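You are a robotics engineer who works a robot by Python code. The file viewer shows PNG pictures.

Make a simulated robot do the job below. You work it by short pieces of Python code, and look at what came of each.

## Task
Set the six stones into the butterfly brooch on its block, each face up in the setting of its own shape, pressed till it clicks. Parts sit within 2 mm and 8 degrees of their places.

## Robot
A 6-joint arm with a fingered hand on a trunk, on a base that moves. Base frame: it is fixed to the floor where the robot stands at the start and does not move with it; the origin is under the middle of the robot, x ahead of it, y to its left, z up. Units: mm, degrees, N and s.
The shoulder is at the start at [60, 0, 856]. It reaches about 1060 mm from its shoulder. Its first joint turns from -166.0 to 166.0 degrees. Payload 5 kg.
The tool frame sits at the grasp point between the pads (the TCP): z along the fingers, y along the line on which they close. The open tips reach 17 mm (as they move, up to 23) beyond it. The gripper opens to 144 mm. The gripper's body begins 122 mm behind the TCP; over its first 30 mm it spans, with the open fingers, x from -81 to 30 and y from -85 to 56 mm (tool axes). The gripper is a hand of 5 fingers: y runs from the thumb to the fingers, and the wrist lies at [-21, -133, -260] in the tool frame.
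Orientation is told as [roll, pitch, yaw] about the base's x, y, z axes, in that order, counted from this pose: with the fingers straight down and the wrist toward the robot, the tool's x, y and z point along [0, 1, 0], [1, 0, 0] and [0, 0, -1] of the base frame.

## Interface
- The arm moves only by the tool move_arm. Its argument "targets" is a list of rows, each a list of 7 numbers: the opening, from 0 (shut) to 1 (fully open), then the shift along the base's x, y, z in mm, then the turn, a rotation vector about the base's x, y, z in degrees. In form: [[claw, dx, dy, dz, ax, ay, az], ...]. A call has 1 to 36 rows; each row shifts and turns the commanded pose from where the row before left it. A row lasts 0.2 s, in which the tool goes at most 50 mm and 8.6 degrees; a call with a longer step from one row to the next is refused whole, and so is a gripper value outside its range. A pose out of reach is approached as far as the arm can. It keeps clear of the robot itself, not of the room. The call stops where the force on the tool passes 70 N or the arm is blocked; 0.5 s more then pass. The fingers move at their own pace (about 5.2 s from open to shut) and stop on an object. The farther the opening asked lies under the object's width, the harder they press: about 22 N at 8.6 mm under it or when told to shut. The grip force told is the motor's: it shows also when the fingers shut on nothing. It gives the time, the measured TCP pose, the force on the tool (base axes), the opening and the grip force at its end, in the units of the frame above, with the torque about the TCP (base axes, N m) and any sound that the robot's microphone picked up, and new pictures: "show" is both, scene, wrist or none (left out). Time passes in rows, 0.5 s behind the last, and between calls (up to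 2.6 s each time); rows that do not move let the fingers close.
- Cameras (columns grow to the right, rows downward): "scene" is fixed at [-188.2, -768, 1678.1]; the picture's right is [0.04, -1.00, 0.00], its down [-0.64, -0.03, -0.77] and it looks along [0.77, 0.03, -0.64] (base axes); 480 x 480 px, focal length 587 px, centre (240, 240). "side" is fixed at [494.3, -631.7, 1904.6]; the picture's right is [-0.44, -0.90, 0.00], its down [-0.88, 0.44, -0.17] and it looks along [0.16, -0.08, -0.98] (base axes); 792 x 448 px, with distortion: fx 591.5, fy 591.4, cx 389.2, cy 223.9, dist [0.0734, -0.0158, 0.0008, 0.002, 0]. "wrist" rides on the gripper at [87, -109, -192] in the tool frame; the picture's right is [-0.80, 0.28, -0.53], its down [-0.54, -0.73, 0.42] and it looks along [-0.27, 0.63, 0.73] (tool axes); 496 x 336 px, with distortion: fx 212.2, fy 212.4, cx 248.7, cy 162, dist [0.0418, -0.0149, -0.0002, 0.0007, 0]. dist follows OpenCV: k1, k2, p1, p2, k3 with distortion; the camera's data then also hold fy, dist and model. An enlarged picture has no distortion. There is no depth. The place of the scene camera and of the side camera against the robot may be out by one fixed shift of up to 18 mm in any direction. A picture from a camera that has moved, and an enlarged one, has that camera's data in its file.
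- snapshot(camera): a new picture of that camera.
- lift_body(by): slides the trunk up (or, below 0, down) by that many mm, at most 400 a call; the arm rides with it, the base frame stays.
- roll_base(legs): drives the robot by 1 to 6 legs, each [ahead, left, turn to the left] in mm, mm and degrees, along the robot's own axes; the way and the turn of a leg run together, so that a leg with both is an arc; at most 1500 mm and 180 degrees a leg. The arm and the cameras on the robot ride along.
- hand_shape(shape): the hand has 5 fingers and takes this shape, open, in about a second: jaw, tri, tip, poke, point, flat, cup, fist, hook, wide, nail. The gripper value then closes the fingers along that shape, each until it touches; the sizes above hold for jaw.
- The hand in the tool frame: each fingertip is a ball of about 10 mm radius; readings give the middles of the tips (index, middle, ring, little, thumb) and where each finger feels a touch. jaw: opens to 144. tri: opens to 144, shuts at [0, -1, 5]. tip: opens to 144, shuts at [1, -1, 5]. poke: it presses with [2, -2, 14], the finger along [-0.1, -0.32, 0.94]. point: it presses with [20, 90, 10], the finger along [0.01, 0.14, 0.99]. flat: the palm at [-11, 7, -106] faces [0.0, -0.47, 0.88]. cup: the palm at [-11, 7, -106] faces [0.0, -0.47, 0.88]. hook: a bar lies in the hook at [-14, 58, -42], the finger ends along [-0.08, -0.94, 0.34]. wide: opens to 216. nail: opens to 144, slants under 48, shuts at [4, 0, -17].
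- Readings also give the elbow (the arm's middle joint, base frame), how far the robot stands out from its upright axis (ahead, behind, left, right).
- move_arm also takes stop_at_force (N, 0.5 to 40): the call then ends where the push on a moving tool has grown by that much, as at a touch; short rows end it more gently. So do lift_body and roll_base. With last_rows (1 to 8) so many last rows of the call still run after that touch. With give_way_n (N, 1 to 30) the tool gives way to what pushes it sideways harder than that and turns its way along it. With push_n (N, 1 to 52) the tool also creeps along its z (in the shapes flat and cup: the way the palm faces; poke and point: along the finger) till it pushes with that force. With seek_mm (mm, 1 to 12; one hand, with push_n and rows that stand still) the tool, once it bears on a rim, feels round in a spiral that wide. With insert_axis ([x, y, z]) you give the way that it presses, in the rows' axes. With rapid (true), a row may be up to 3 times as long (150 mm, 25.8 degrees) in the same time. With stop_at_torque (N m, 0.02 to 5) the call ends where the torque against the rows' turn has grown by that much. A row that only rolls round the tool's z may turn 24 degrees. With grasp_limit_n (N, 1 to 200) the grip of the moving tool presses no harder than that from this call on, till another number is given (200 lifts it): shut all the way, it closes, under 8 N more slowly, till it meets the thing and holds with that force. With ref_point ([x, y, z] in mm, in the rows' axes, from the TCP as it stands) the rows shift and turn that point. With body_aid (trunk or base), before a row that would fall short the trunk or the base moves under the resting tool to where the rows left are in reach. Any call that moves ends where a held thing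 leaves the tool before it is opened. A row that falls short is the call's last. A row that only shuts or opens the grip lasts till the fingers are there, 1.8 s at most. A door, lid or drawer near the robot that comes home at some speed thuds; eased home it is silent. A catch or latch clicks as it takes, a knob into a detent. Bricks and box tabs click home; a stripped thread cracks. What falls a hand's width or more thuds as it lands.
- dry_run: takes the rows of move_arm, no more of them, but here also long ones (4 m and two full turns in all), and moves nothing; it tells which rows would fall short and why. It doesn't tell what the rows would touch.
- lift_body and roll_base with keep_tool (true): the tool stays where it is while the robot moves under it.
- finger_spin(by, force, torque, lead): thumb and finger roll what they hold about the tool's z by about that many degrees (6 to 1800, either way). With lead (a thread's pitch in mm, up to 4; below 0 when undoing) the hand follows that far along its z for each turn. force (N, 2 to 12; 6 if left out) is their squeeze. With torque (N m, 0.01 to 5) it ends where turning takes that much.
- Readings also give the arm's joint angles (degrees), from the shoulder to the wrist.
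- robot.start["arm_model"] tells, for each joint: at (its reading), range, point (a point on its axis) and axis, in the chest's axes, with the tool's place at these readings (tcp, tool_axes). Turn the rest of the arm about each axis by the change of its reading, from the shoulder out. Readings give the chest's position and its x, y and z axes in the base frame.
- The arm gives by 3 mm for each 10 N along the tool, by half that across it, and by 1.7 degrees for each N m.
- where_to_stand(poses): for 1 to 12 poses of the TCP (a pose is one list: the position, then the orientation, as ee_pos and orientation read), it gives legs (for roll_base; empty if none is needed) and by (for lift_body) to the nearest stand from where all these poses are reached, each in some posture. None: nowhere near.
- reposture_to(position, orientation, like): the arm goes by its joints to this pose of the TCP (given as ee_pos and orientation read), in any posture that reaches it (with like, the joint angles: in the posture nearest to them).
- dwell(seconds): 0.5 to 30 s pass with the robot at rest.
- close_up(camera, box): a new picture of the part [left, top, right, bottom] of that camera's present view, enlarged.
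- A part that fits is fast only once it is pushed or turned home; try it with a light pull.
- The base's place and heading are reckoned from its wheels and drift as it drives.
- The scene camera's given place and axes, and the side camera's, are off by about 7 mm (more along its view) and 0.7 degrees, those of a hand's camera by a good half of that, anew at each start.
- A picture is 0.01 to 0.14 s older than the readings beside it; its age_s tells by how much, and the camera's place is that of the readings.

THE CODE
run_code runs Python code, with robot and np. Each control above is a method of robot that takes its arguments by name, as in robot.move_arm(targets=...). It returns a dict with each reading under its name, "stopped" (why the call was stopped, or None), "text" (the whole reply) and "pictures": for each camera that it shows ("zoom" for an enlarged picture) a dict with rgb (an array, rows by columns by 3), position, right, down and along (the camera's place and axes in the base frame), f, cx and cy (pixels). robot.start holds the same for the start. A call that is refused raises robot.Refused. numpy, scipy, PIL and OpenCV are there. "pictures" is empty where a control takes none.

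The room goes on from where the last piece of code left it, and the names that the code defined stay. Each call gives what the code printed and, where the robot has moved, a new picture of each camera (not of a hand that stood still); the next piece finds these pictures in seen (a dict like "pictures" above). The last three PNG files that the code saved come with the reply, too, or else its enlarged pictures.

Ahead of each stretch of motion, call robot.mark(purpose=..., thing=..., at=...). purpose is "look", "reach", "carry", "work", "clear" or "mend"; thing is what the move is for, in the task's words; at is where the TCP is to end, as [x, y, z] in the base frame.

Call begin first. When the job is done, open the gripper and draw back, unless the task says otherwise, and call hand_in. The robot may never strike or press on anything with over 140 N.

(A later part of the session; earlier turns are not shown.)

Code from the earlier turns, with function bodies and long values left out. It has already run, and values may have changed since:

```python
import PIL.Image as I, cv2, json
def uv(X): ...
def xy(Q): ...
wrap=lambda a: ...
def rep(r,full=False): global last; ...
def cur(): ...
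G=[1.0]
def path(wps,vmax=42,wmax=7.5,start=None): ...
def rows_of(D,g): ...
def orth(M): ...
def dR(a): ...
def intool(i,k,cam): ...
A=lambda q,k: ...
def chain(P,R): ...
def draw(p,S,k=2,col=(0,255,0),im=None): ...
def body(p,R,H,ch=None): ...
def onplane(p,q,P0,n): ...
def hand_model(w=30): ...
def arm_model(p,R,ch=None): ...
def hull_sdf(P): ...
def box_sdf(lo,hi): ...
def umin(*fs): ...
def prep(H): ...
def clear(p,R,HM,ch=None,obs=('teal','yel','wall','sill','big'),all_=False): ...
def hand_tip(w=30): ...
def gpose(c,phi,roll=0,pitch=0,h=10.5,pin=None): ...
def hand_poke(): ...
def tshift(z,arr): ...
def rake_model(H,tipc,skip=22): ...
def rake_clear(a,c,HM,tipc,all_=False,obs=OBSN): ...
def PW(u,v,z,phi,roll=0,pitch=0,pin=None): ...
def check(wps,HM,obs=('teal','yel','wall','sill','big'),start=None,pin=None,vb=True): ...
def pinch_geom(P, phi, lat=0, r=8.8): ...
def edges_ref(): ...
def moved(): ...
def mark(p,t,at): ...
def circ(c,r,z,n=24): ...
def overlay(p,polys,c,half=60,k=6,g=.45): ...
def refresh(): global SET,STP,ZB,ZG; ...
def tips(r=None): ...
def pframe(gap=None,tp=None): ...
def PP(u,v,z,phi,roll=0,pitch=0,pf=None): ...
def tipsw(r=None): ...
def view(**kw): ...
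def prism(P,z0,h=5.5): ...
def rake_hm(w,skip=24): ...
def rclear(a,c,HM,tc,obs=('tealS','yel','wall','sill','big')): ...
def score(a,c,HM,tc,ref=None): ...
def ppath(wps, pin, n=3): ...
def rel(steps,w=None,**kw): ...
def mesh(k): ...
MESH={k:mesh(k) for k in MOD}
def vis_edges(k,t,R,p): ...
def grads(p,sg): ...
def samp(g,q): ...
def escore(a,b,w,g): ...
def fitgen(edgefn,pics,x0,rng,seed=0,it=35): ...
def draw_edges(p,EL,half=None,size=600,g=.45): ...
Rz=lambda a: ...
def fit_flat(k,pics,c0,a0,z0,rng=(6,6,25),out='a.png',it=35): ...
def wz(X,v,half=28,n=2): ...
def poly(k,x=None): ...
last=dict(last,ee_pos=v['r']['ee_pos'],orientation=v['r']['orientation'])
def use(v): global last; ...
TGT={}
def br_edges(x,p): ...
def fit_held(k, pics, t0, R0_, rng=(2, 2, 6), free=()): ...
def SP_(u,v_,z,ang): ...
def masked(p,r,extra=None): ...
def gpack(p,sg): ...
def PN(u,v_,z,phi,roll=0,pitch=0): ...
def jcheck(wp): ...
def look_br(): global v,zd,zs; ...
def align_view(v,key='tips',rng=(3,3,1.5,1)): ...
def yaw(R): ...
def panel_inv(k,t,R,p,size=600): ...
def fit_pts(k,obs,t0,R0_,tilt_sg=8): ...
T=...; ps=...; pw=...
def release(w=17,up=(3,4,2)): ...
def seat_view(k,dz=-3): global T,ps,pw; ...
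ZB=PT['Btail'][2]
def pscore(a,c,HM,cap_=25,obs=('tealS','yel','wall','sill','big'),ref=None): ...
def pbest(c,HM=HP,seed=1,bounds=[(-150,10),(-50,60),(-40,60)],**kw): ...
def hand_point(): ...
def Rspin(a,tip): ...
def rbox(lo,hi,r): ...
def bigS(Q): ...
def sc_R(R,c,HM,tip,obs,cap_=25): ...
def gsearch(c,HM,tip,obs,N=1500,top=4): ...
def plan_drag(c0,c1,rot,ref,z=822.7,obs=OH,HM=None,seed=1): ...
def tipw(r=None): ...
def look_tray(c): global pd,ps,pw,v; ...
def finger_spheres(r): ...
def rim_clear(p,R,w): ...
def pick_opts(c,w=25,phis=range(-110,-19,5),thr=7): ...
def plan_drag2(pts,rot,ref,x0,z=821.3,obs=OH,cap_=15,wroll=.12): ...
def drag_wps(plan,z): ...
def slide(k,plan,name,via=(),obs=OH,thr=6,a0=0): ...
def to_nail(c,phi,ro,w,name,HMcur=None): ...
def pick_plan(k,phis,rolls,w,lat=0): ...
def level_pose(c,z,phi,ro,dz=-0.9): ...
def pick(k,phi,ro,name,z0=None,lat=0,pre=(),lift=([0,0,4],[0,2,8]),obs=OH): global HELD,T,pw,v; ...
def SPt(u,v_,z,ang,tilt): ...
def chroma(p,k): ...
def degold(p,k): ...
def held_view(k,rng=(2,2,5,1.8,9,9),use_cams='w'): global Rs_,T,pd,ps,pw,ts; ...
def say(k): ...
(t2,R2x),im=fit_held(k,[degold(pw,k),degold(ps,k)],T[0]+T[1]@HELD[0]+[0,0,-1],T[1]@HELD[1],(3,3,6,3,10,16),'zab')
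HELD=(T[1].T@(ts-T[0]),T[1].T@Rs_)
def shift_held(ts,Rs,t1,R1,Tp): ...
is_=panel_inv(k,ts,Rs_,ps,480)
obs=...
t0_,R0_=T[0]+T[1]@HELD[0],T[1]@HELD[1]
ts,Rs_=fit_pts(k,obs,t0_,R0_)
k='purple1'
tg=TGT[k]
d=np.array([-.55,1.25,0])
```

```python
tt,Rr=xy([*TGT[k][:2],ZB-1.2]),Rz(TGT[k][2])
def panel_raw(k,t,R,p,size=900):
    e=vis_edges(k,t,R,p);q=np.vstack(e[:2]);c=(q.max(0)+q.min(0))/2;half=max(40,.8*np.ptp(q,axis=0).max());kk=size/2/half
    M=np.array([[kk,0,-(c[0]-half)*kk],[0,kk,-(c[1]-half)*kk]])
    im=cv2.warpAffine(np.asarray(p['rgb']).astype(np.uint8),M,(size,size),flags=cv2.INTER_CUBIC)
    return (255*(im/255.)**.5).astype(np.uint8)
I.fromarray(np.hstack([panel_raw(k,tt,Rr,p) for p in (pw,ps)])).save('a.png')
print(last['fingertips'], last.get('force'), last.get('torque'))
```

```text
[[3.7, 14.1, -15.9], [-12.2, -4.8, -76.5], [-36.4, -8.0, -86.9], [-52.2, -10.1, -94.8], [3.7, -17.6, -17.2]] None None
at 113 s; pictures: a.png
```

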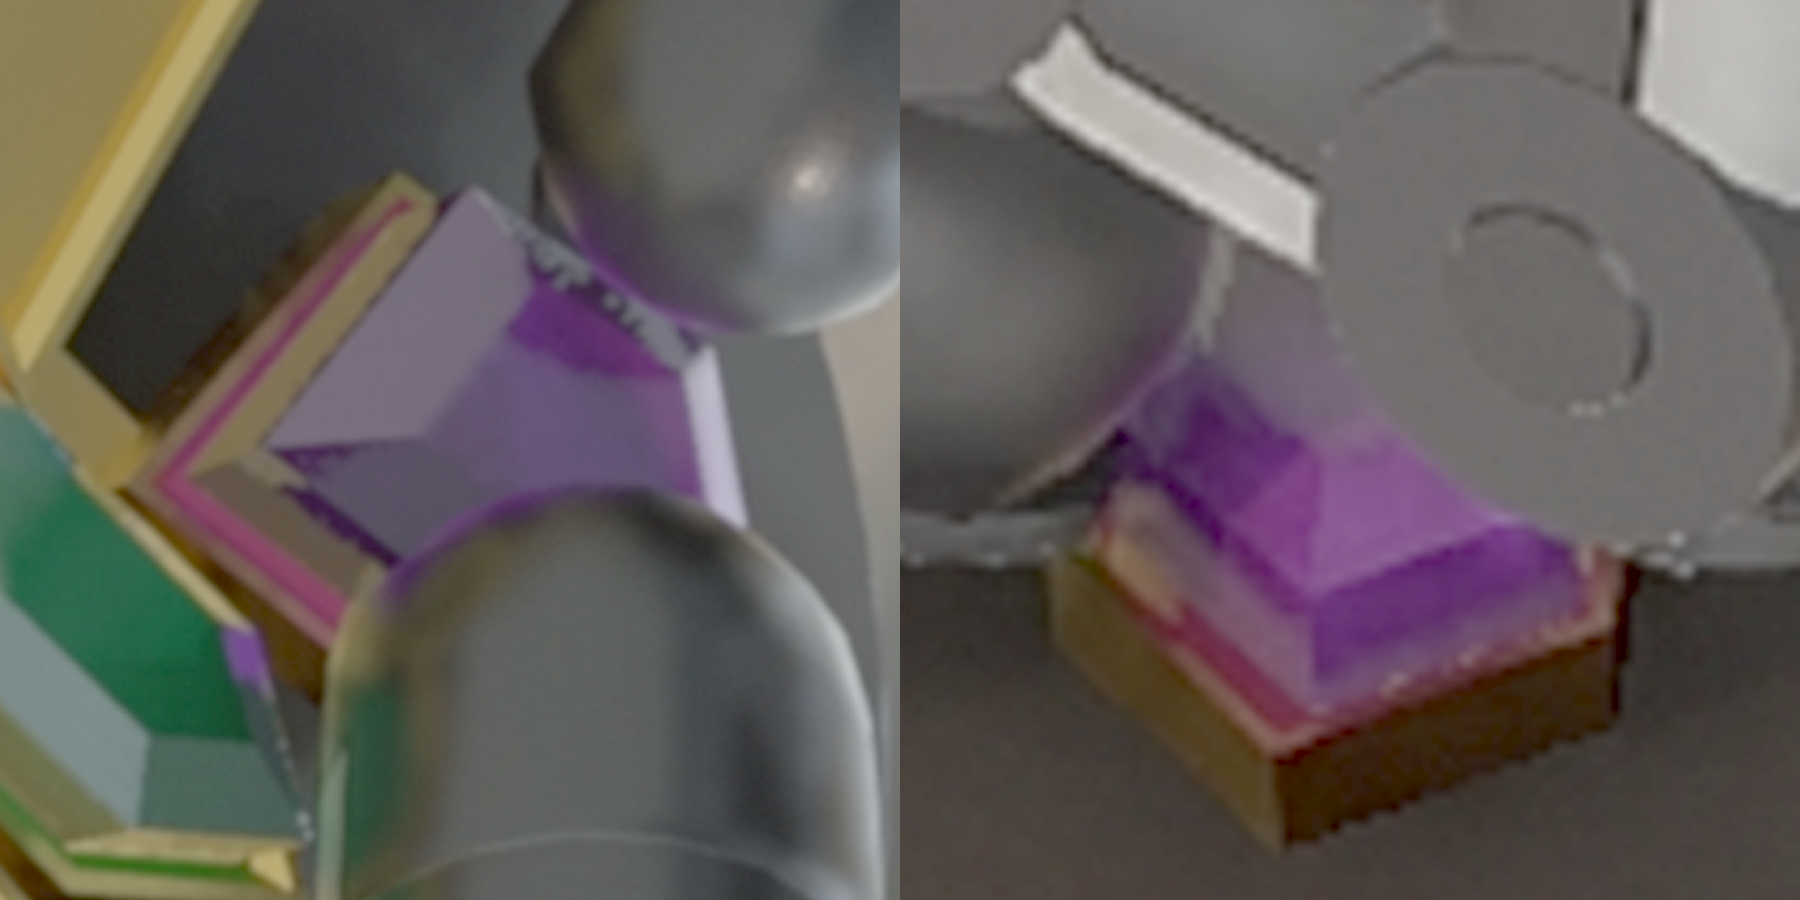

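```python
iw=panel_inv(k,tt,Rr,pw,900);is_=panel_inv(k,tt,Rr,ps,900)
obs=[(pw,5,iw((268,445)),1),(pw,9,iw((473,187)),1),(pw,8,iw((712,347)),1),(pw,10,iw((420,437)),1.5),
     (ps,2,is_((1312,710)),1.),(ps,7,is_((1312,597)),.7),(ps,3,is_((1585,612)),1.5)]
ts,Rs_=fit_pts(k,obs,tt,Rr);say(k)
```

```text
res [ 0.2  0.5  0.5  0.2 -0.3  0.4 -0.7 -1.   0.6 -0.2  0.2 -0.1 -0.3 -0.1  0.2  0.1  0.2]
stone [ 0.11 -0.56 -0.03] yaw err 1.4 up [ 0.01 -0.03  1.  ] in tool [ 7.64 -1.43 -2.87] 
corner heights [ 0.19  0.24 -0.   -0.29 -0.3 ] tips [array([ 920.43, -397.47,   12.9 ]), array([ 912.54, -366.83,   15.17])]
at 113 s; pictures: none, as the robot has not moved
```

```python
rel([[-.1,.7,-.3]]+[[0,0,-.6]]*3,stop_at_force=3.5)
seat_view(k,-1.2)
```

```text
t 114.1 stop None | uv [ 910.73 -384.31  828.4 ] phi -75.2 ori [-7.0, 1.7, -89.7] F [0.1, 0.5, 2.0] w 8.9 gf 2.9
    {'touch': [[1.1, 7.3, -7.0], None, None, None, [3.6, -11.6, -6.5]], "joints allow a turn about the tool's z of": [40.0, -60.0]}
brooch seen off by [ 1.02  0.76 -0.01] score 0.44
at 114 s; pictures: scene, wrist, side, a.png, b.png, c.png
```

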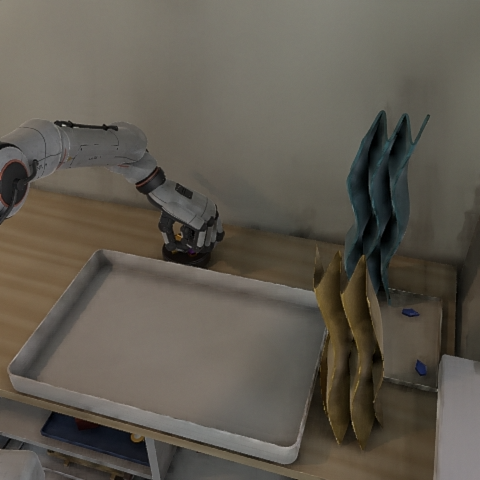

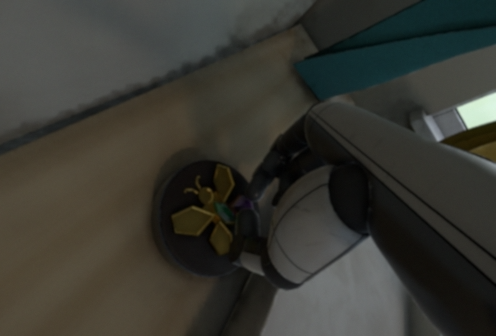

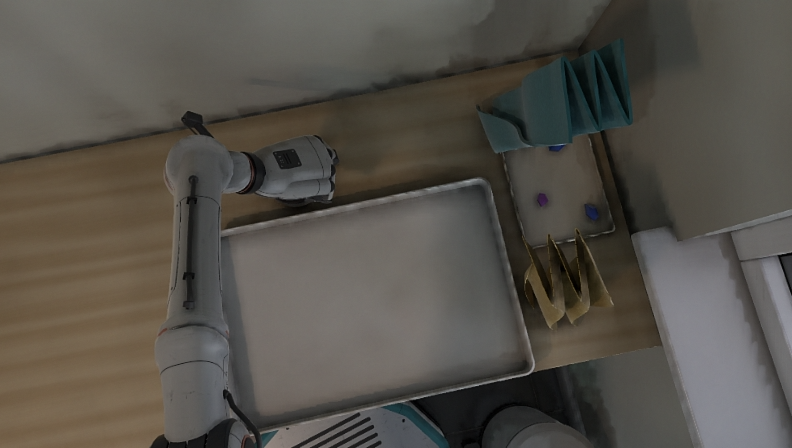

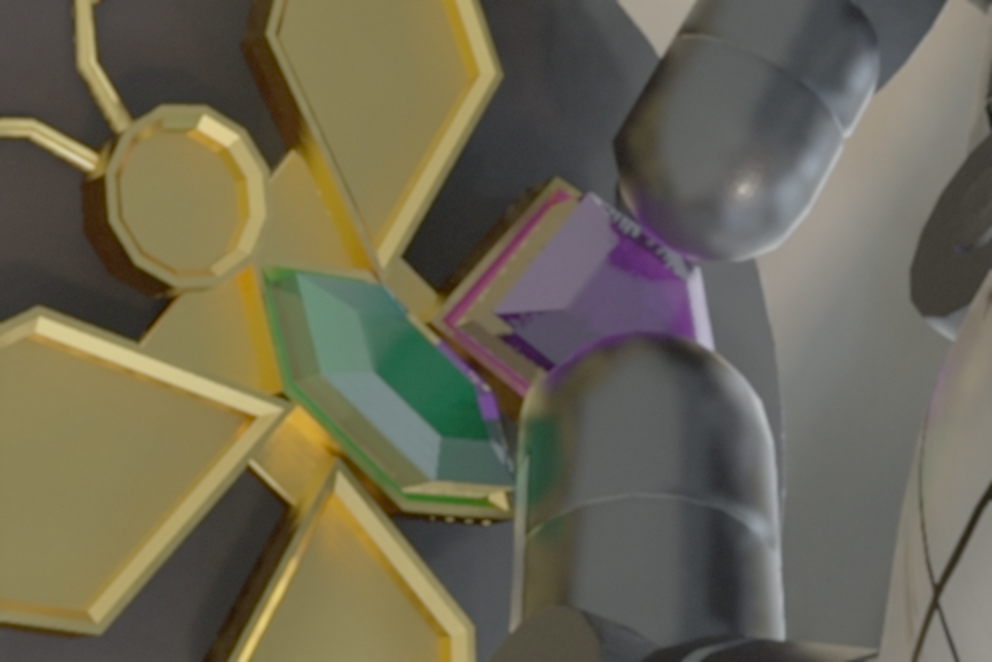

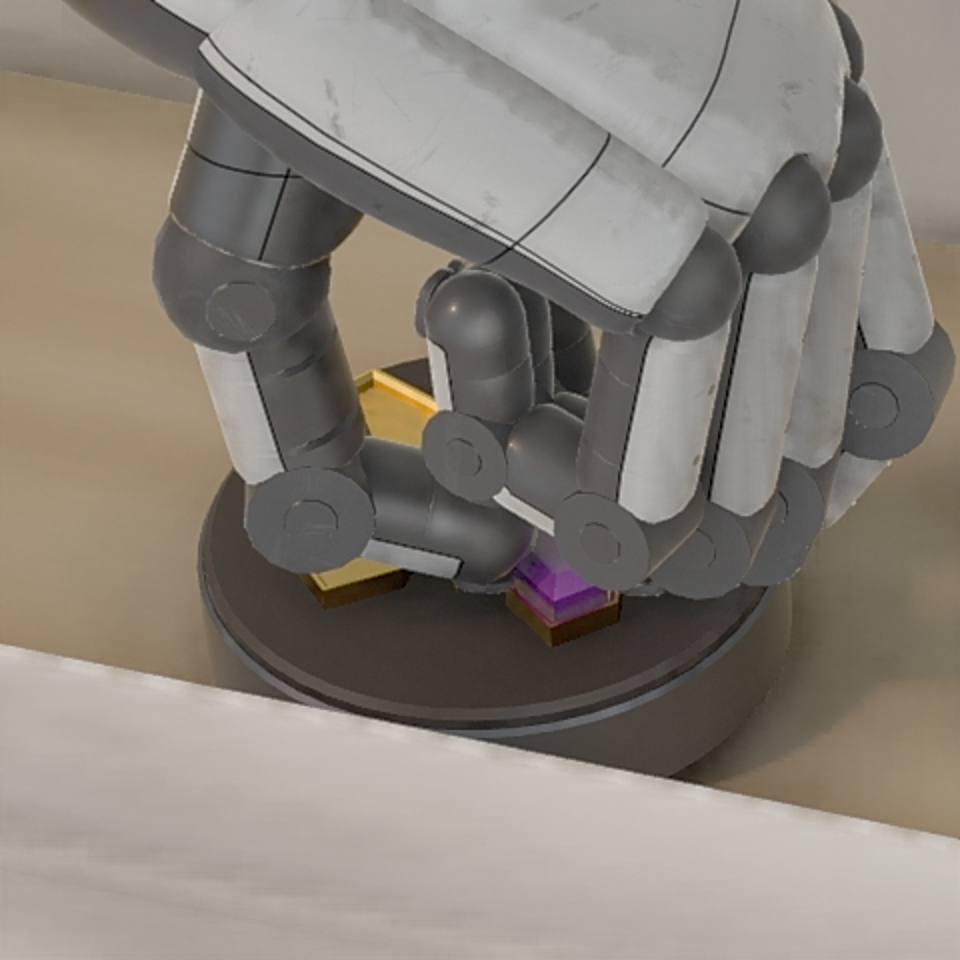

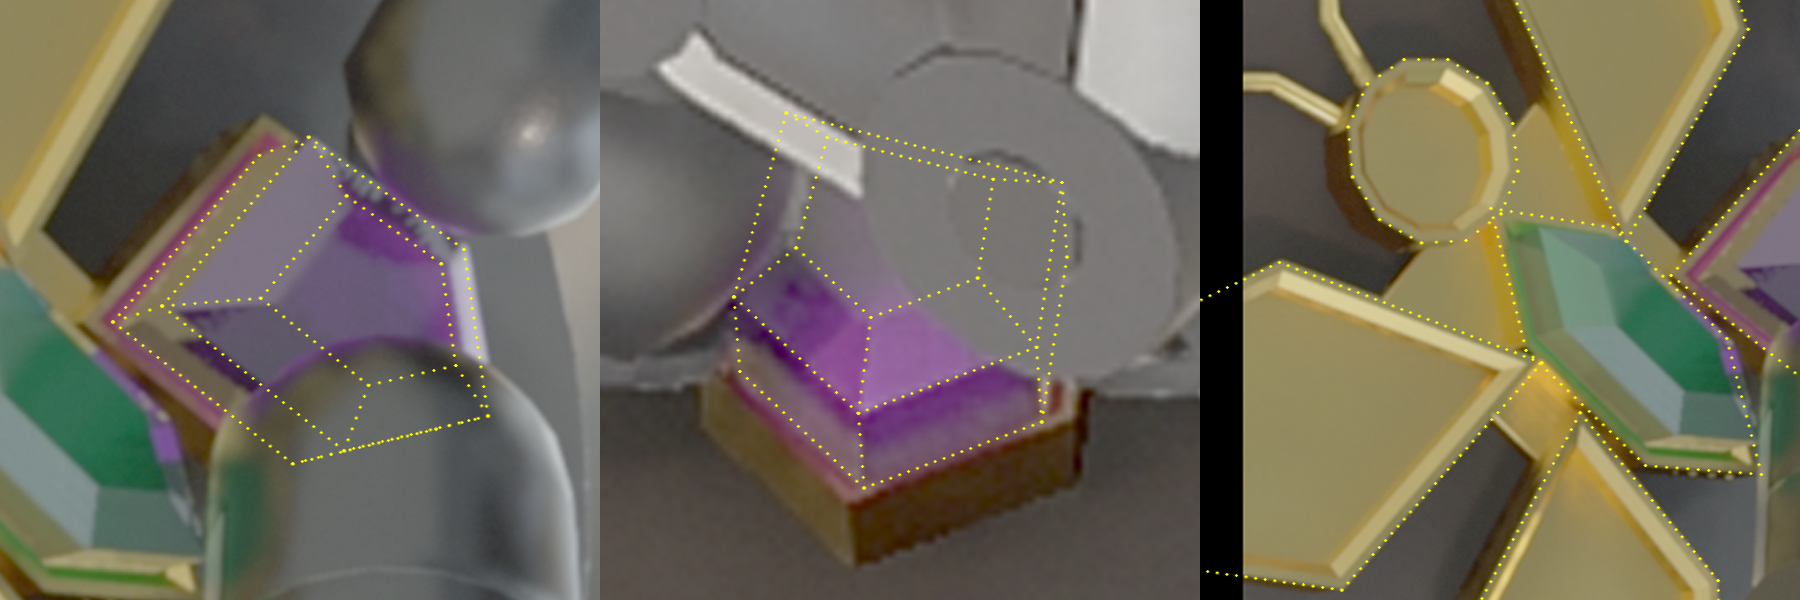

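```python
mark('clear','purple stone',cur()[0]+[0,0,7])
release(w=15,up=(3,3,1))
seat_view(k,-1.2);print(tipsw())
```

```text
t 116.0 stop None | uv [ 910.37 -384.1   833.6 ] phi -75.3 ori [-7.0, 1.7, -89.8] F [-0.6, 0.2, 0.3] w 15.5 gf 0.1
    {"joints allow a turn about the tool's z of": [40.0, -60.0]}
[[4.3, 18.5, -15.1], [-12.0, -6.7, -68.0], [-35.2, -10.4, -79.7], [-51.5, -11.8, -88.8], [3.8, -19.2, -16.8]]
brooch seen off by [ 0.67  0.85 -0.01] score 0.45
[array([ 921.08, -400.85,  847.51]), array([ 911.25, -364.52,  850.37])]
at 116 s; pictures: scene, wrist, side, a.png, b.png, c.png
```

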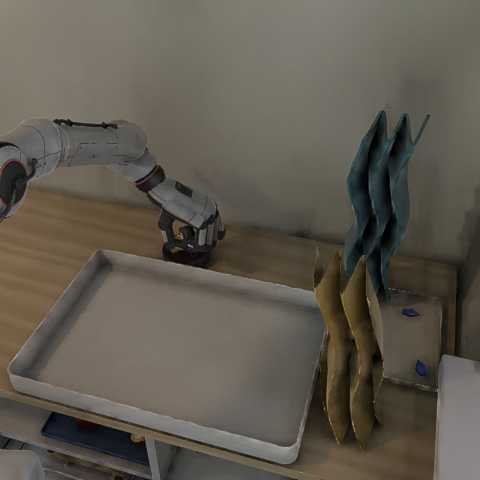

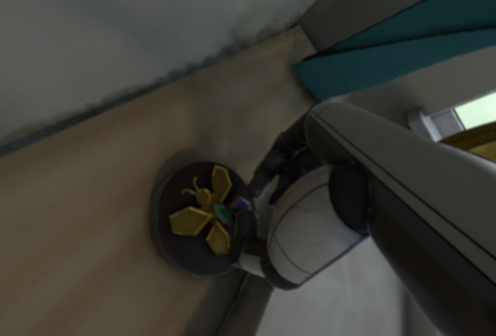

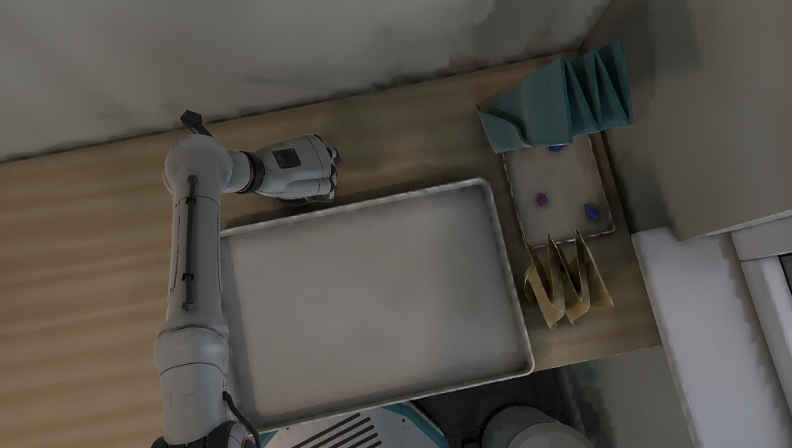

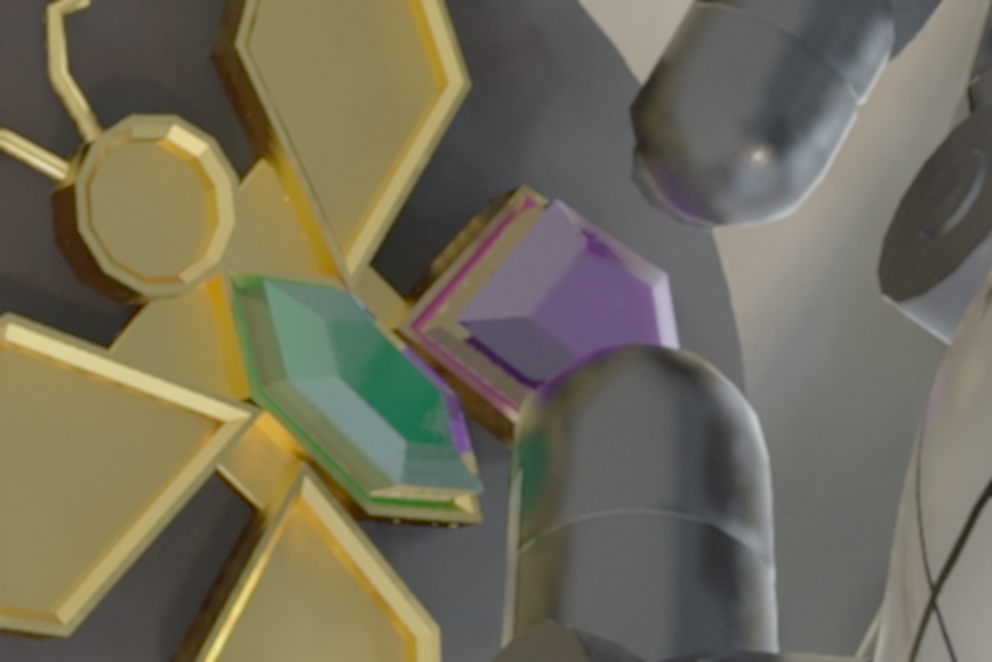

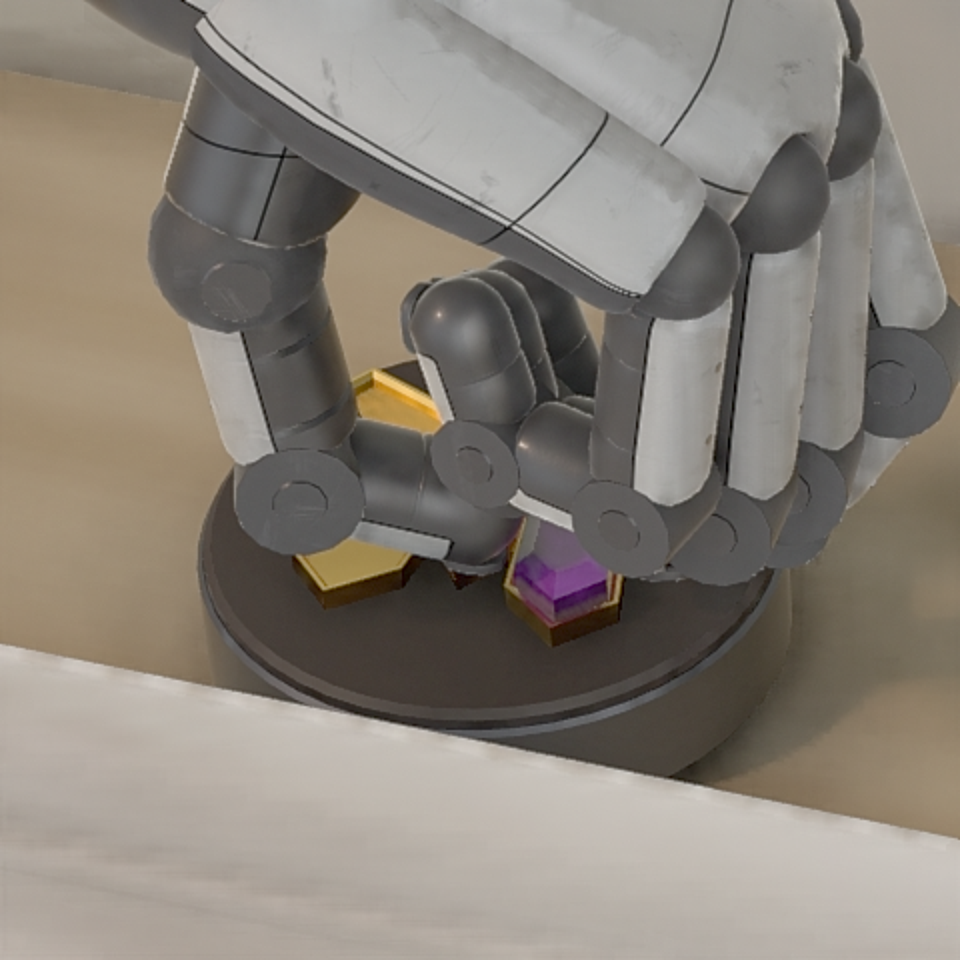

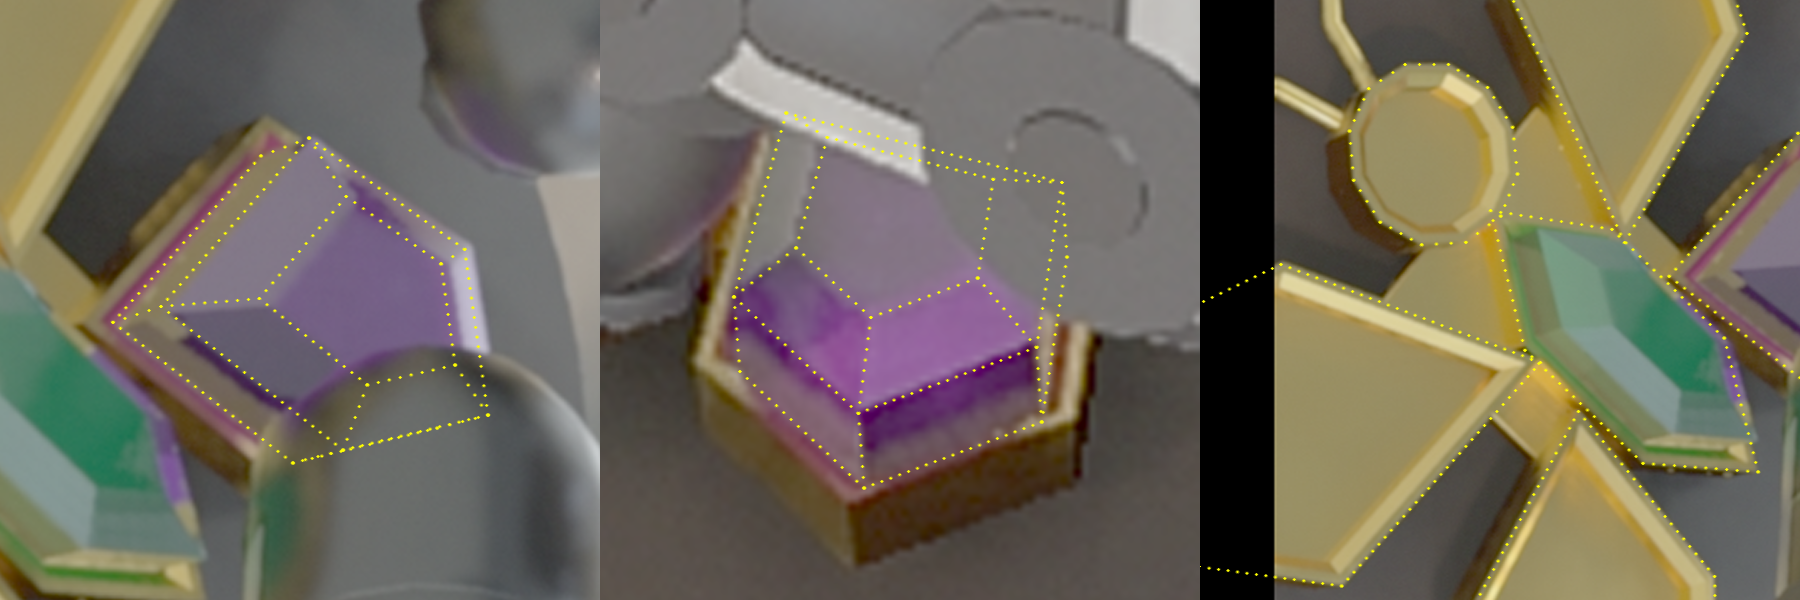

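```python
mark('work','purple stone',cur()[0]+[0,0,-2])
rel([[1,1.5,3]])
rel([[0,0,0]],w=0);print(tipsw())
rel([[0,0,-1.5]]*9,stop_at_force=14);print(tipsw())
seat_view(k,-2.4)
```

```text
t 116.6 stop None | uv [ 911.53 -383.38  836.  ] phi -75.3 ori [-7.0, 1.7, -89.8] F [0.1, -0.3, -0.4] w 15.3 gf 0.0
    {"joints allow a turn about the tool's z of": [40.0, -60.0]}
t 117.7 stop None | uv [ 912.22 -382.48  837.9 ] phi -75.3 ori [-7.0, 1.7, -89.8] F [-0.4, -0.7, -0.4] w 0.3 gf 2.8
    {'mean force': [0.0, 0.24, -0.16], "joints allow a turn about the tool's z of": [40.0, -60.0]}
[array([ 921.25, -388.82,  852.2 ]), array([ 915.01, -371.83,  855.06])]
t 120.2 stop stopped in row 9: the force on the tool changed by as much as was asked; the commanded pose now lies on the row's line, as far along as the tool got | uv [ 913.27 -382.93  833.5 ] phi -75.2 ori [-6.5, 1.6, -89.7] F [0.3, -0.2, 3.8] w 0.3 gf 3.9
    {"joints allow a turn about the tool's z of": [40.0, -60.0], 'stopped in row 9': "the force on the tool changed by as much as was asked; the commanded pose now lies on the row's line, as far along as the tool got"}
[array([ 922.27, -386.58,  848.56]), array([ 915.59, -371.25,  851.43])]
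brooch seen off by [-0.31  0.44 -0.01] score 0.44
at 120 s; pictures: scene, wrist, side, a.png, b.png, c.png
```

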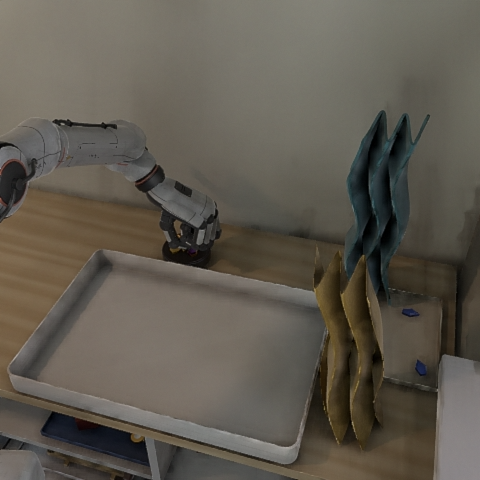

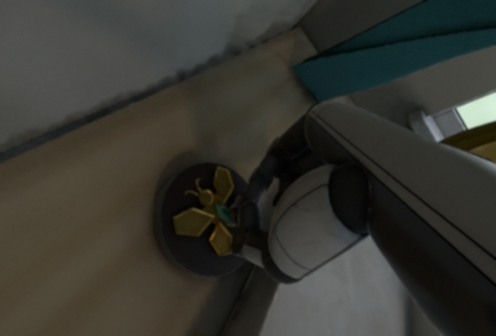

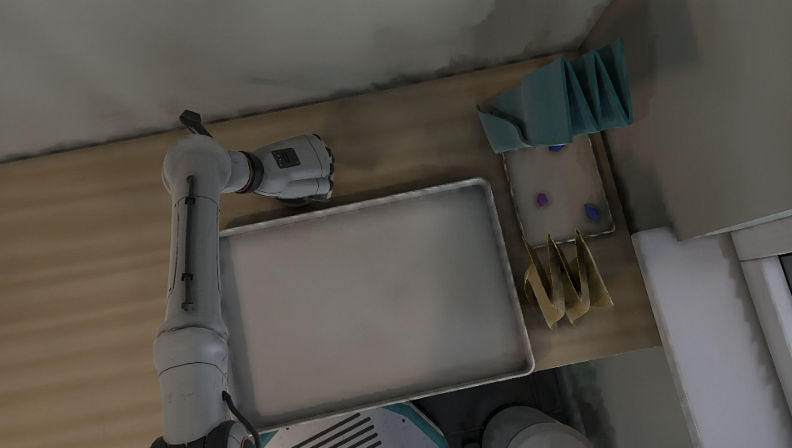

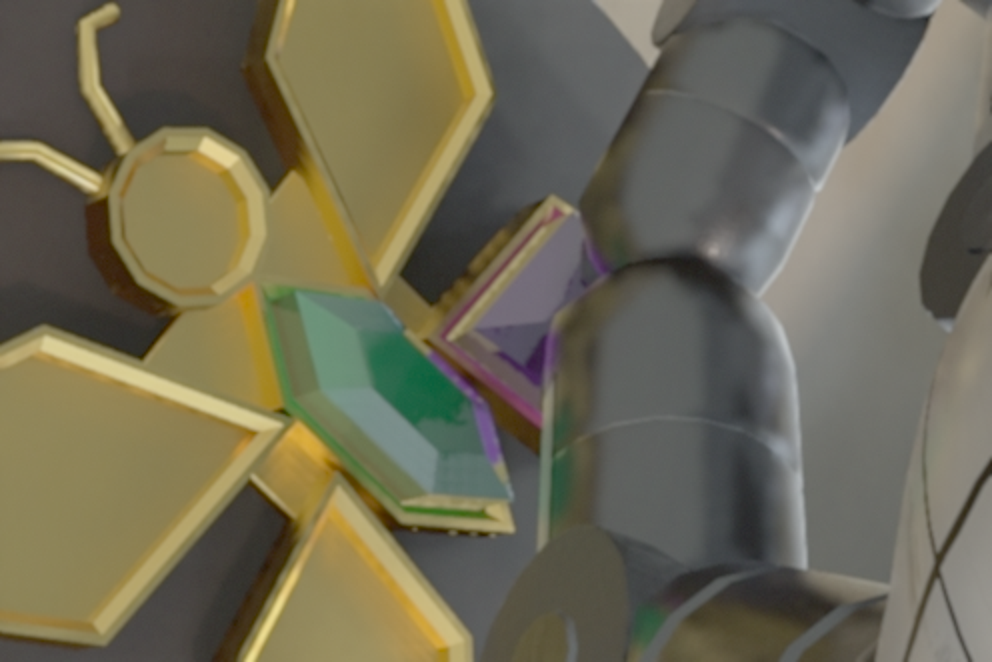

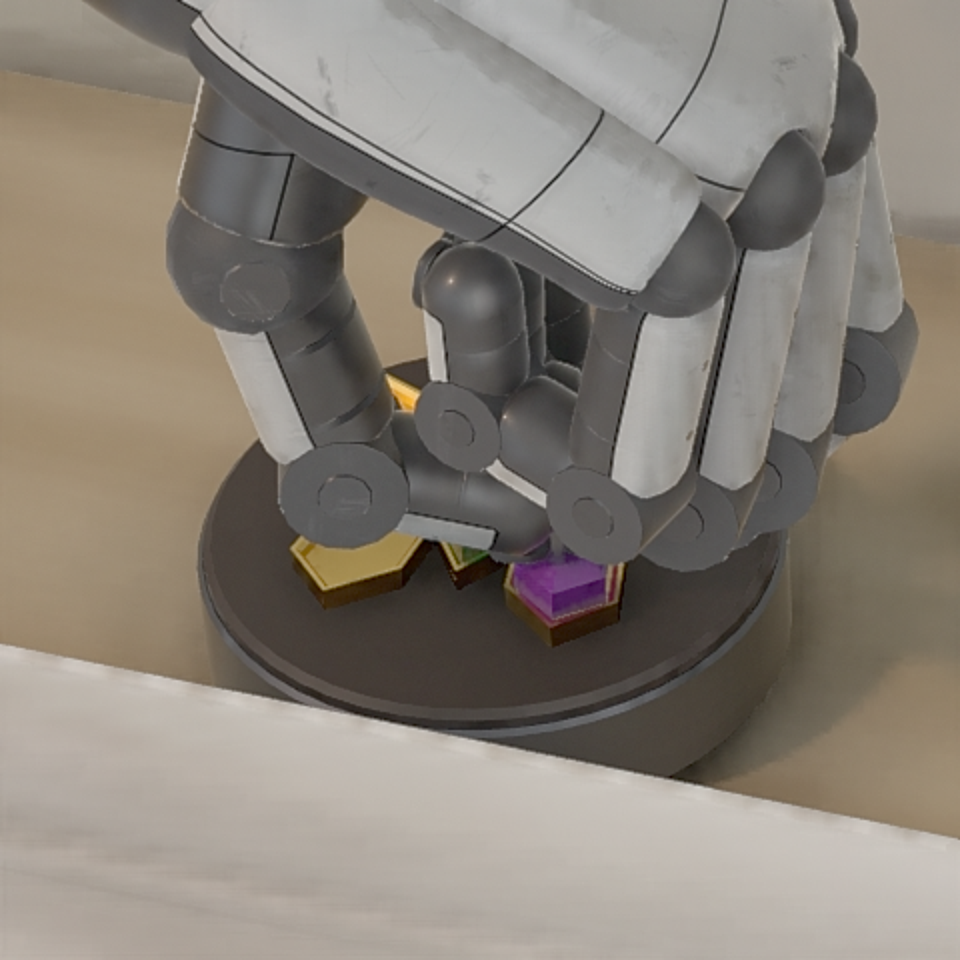

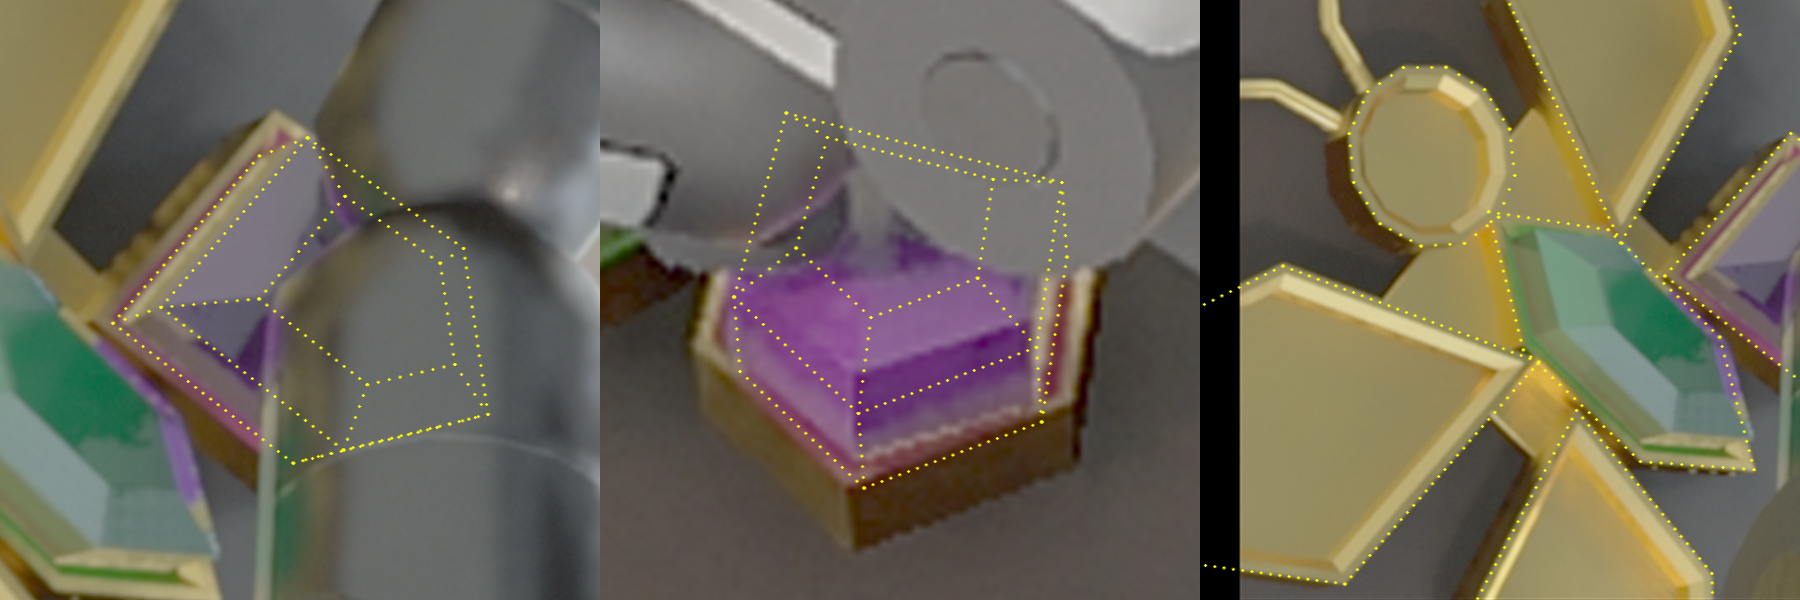

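```python
print(last['text'][:1500])
tt,Rr=xy([*TGT[k][:2],ZB-2.4]),Rz(TGT[k][2])
iw=panel_inv(k,tt,Rr,pw,600);is_=panel_inv(k,tt,Rr,ps,600)
obs=[(pw,5,iw((158,308)),1),(pw,9,iw((305,138)),1.5),(pw,10,iw((255,299)),1.5),
     (ps,2,is_((857,447)),1.),(ps,7,is_((855,374)),.7),(ps,8,is_((1028,322)),1.)]
ts,Rs_=fit_pts(k,obs,tt,Rr);say(k)
print(uv(tt+MESH[k][0]@Rr.T)-[*TGT[k][:2],ZB])
```

```text
clock: 120.2
ee_pos: [788.3, -599.4, 833.5]
orientation: [-6.5, 1.6, -89.7]
wrist_force: [0.3, -0.2, 3.8]
moment: [0.04, -0.08, 0.01]
gripper_width: 0.3
gripper_force: 3.9
shape: nail
fingertips: [[6.0, 5.4, -16.0], [-12.1, -4.4, -77.8], [-35.9, -8.6, -86.3], [-52.2, -8.7, -95.6], [3.2, -11.2, -18.1]]
joint angles: [14.1, 48.0, 0.0, 71.0, -61.7, 75.2, 71.9]
elbow: [424.4, -379.1, 1264.5]
joints allow a turn about the tool's z of: [40.0, -60.0]
trunk travel left (down, up): [-465.0, 125.0]
robot x, y, heading: [91.0, -317.5, -0.0]
stands out: [828.0, 319.0, 319.0, 360.0]
chest position: [89.0, -313.1, 1056.1]
chest axes: [[1.0, 0.0022, -0.0014], [-0.0022, 1.0, 0.0002], [0.0014, -0.0002, 1.0]]
stopped in row 9: the force on the tool changed by as much as was asked; the commanded pose now lies on the row's line, as far along as the tool got
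res [-0.1  0.3 -0.2 -0.2  0.4 -0.7 -0.3  1.  -0.4 -0.1  0.4 -0.6  0.   0.7  0.1]
stone [-0.2   0.41 -1.1 ] yaw err 0.5 up [ 0.09 -0.    1.  ] in tool [ 5.81 -0.74  2.28] 
corner heights [-2.03 -0.56  0.11 -0.67 -1.95] tips [array([ 922.2 , -386.36,   16.85]), array([ 915.52, -371.03,   19.73])]
[[ 10.19  10.42  -2.4 ]
 [ -5.62   7.53  -2.4 ]
 [-12.94  -2.66  -2.4 ]
 [ -4.81 -10.18  -2.4 ]
 [  8.96  -6.59  -2.4 ]
 [ 10.19  10.42   3.1 ]
 [ -5.62   7.53   3.1 ]
 [-12.94  -2.66   3.1 ]
 [ -4.81 -10.18   3.1 ]
 [  8.96  -6.59   3.1 ]
 [  6.11   6.25   5.6 ]
 [ -3.37   4.52   5.6 ]
 [ -7.77  -1.6    5.6 ]
 [ -2.89  -6.11   5.6 ]
 [  5.37  -3.95   5.6 ]]
at 120 s; pictures: none, as the robot has not moved
```

```python
mark('work','purple stone',cur()[0]+xy([-6,3.5,-1.5]))
rel([[0,0,2.5],[-3,1.7,1.5],[-3,1.8,0]])
rel([[0,0,-1.5]]*10,stop_at_force=16);print(tipsw())
seat_view(k,-2.4)
```

```text
t 121.7 stop None | uv [ 906.47 -378.6   835.4 ] phi -75.2 ori [-6.7, 1.6, -89.7] F [0.2, 0.0, 1.2] w 0.3 gf 2.8
    {"joints allow a turn about the tool's z of": [40.0, -60.0]}
t 124.0 stop stopped in row 9: the force on the tool changed by as much as was asked; the commanded pose now lies on the row's line, as far along as the tool got | uv [ 907.7  -381.38  832.6 ] phi -75.5 ori [-6.3, 1.4, -90.0] F [-2.8, 0.9, 5.5] w 0.3 gf 2.6
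    {'touch': [[9.1, 5.1, -9.7], None, None, None, None], "joints allow a turn about the tool's z of": [40.0, -60.0], 'heard': 'snap', 'stopped in row 9': "the force on the tool changed by as much as was asked; the commanded pose now lies on the row's line, as far along as the tool got"}
[array([ 916.57, -385.47,  848.12]), array([ 909.46, -368.28,  851.57])]
brooch seen off by [0.99 0.12 0.11] score 0.44
at 124 s; pictures: scene, wrist, side, a.png, b.png, c.png
```

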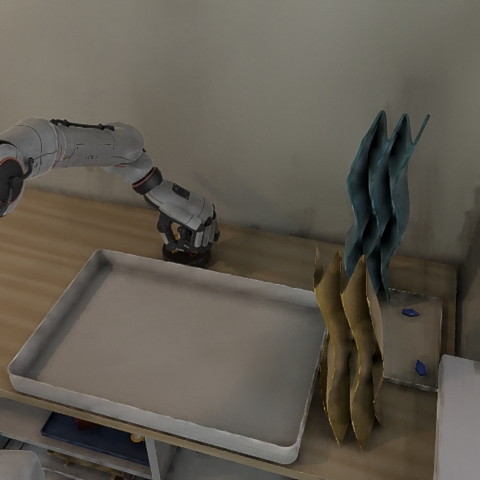

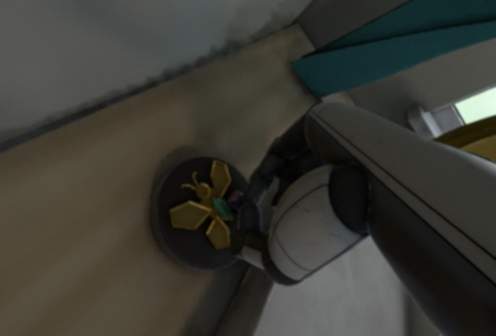

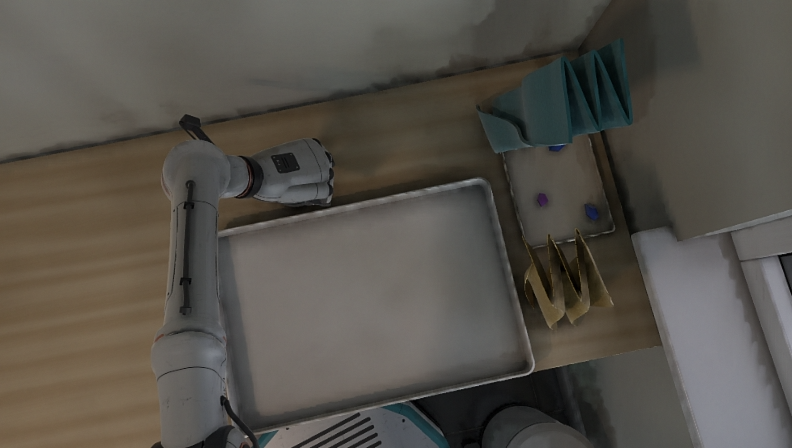

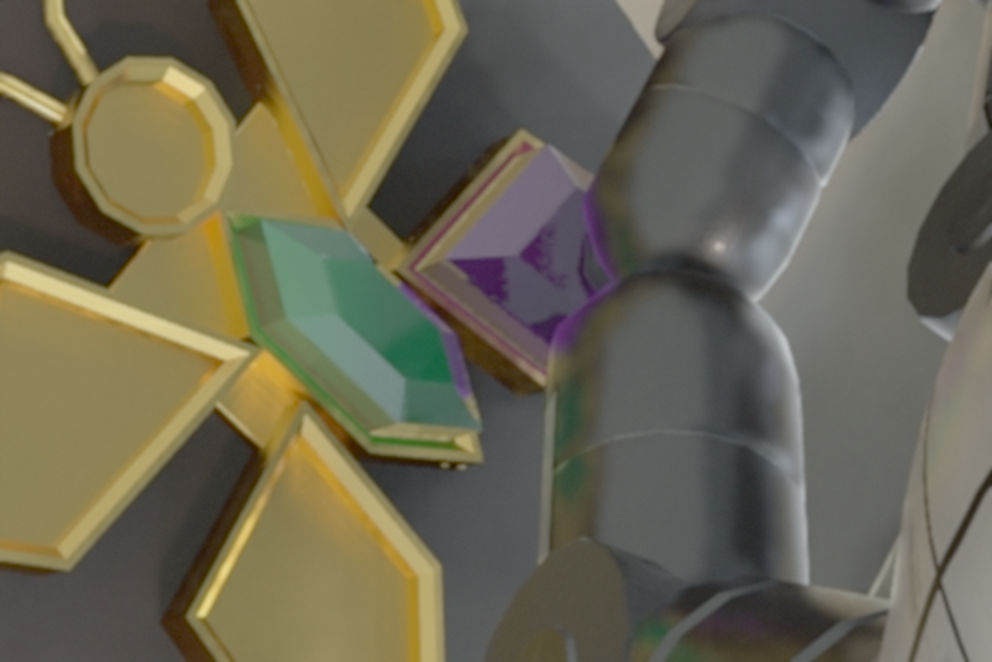

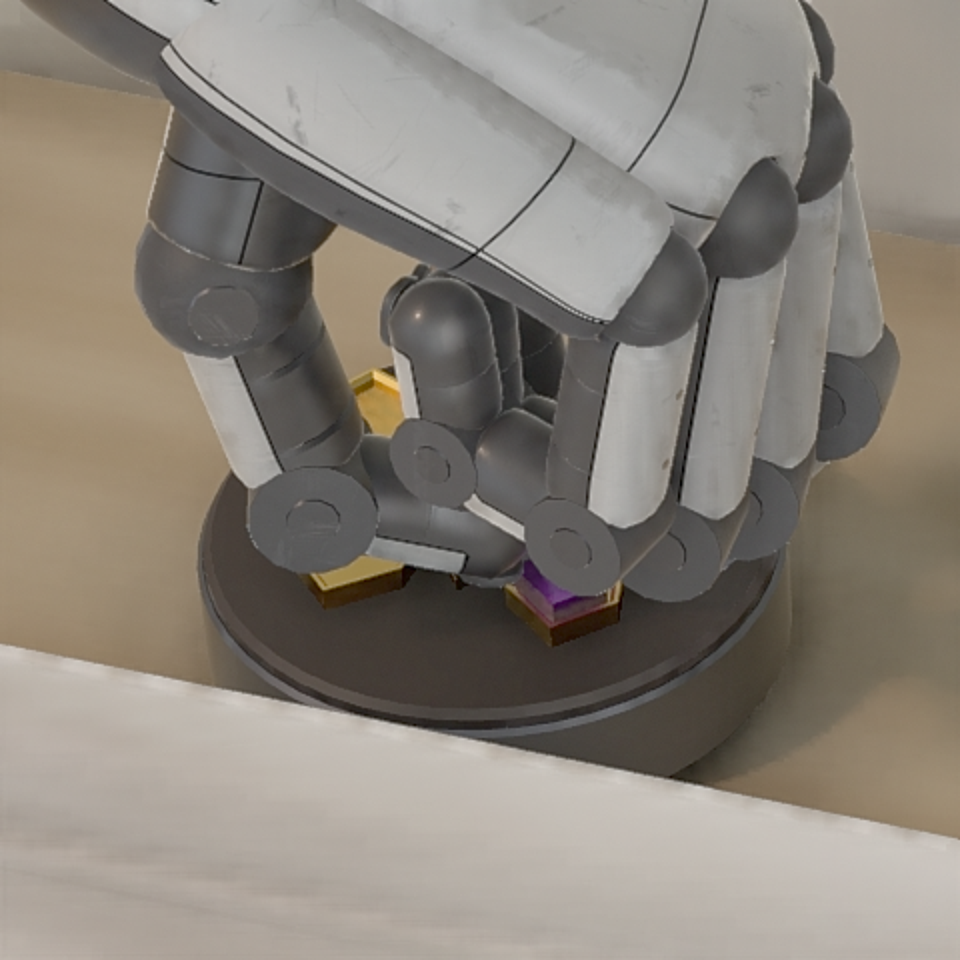

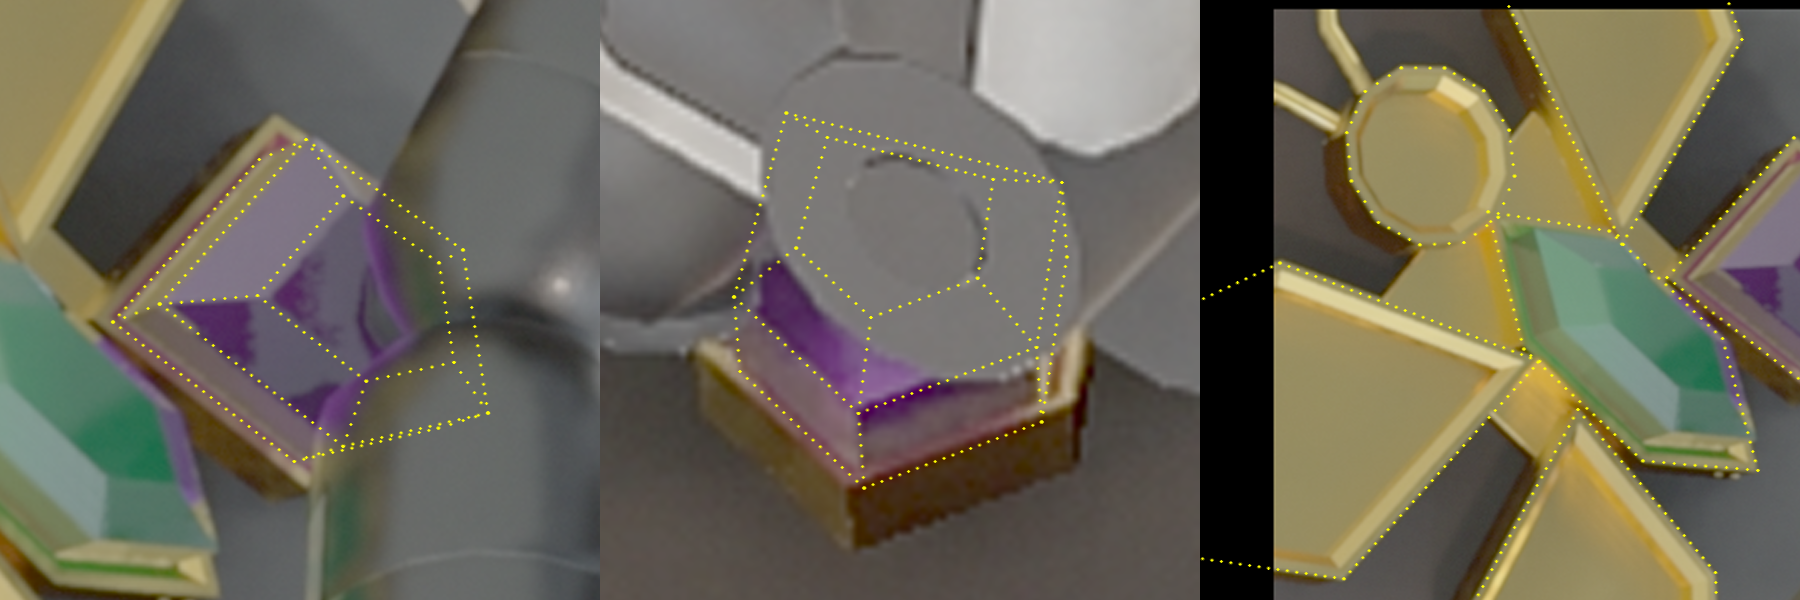

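```python
k='purple2'
pick_plan(k,[-82,-77,-72],[-6,-10],25)
```

```text
-82 -6 (5.9, 'yel:arm') rim 1.1 | place phi 79 (41.1, 'big:thumb') [  32.   55.   61.   18.   82. -139.] [[3.4, 1.0, 6.1, 7.9], [7.8, 4.0, 1.9, 14.0]]
-82 -10 (7.9, 'teal:arm') rim 1.3 | place phi 79 (40.3, 'big:thumb') [  32.   52.   67.   23.   76. -142.] [[3.4, 1.0, 6.1, 7.9], [7.8, 4.0, 1.9, 14.0]]
-77 -6 (-0.8, 'yel:arm') rim 1.5 | place phi 84 (45.7, 'big:thumb') [  32.   57.   57.   15.   87. -143.] [[-1.6, 1.0, 7.6, 6.4], [2.8, 4.0, 3.4, 12.5]]
-77 -10 (9.9, 'yel:arm') rim 1.6 | place phi 84 (44.8, 'big:thumb') [  32.   54.   63.   19.   81. -146.] [[-1.6, 1.0, 7.6, 6.4], [2.8, 4.0, 3.4, 12.5]]
-72 -6 (-9.2, 'yel:arm') rim 1.9 | place phi 89 (50.2, 'big:thumb') [  32.   60.   52.   11.   93. -147.] [[-6.6, 1.0, 9.2, 4.8], [-2.2, 4.0, 5.0, 11.0]]
-72 -10 (2.8, 'yel:arm') rim 2.1 | place phi 89 (49.5, 'big:thumb') [  32.   56.   58.   16.   87. -150.] [[-6.6, 1.0, 9.2, 4.8], [-2.2, 4.0, 5.0, 11.0]]
at 124 s; pictures: none, as the robot has not moved
```

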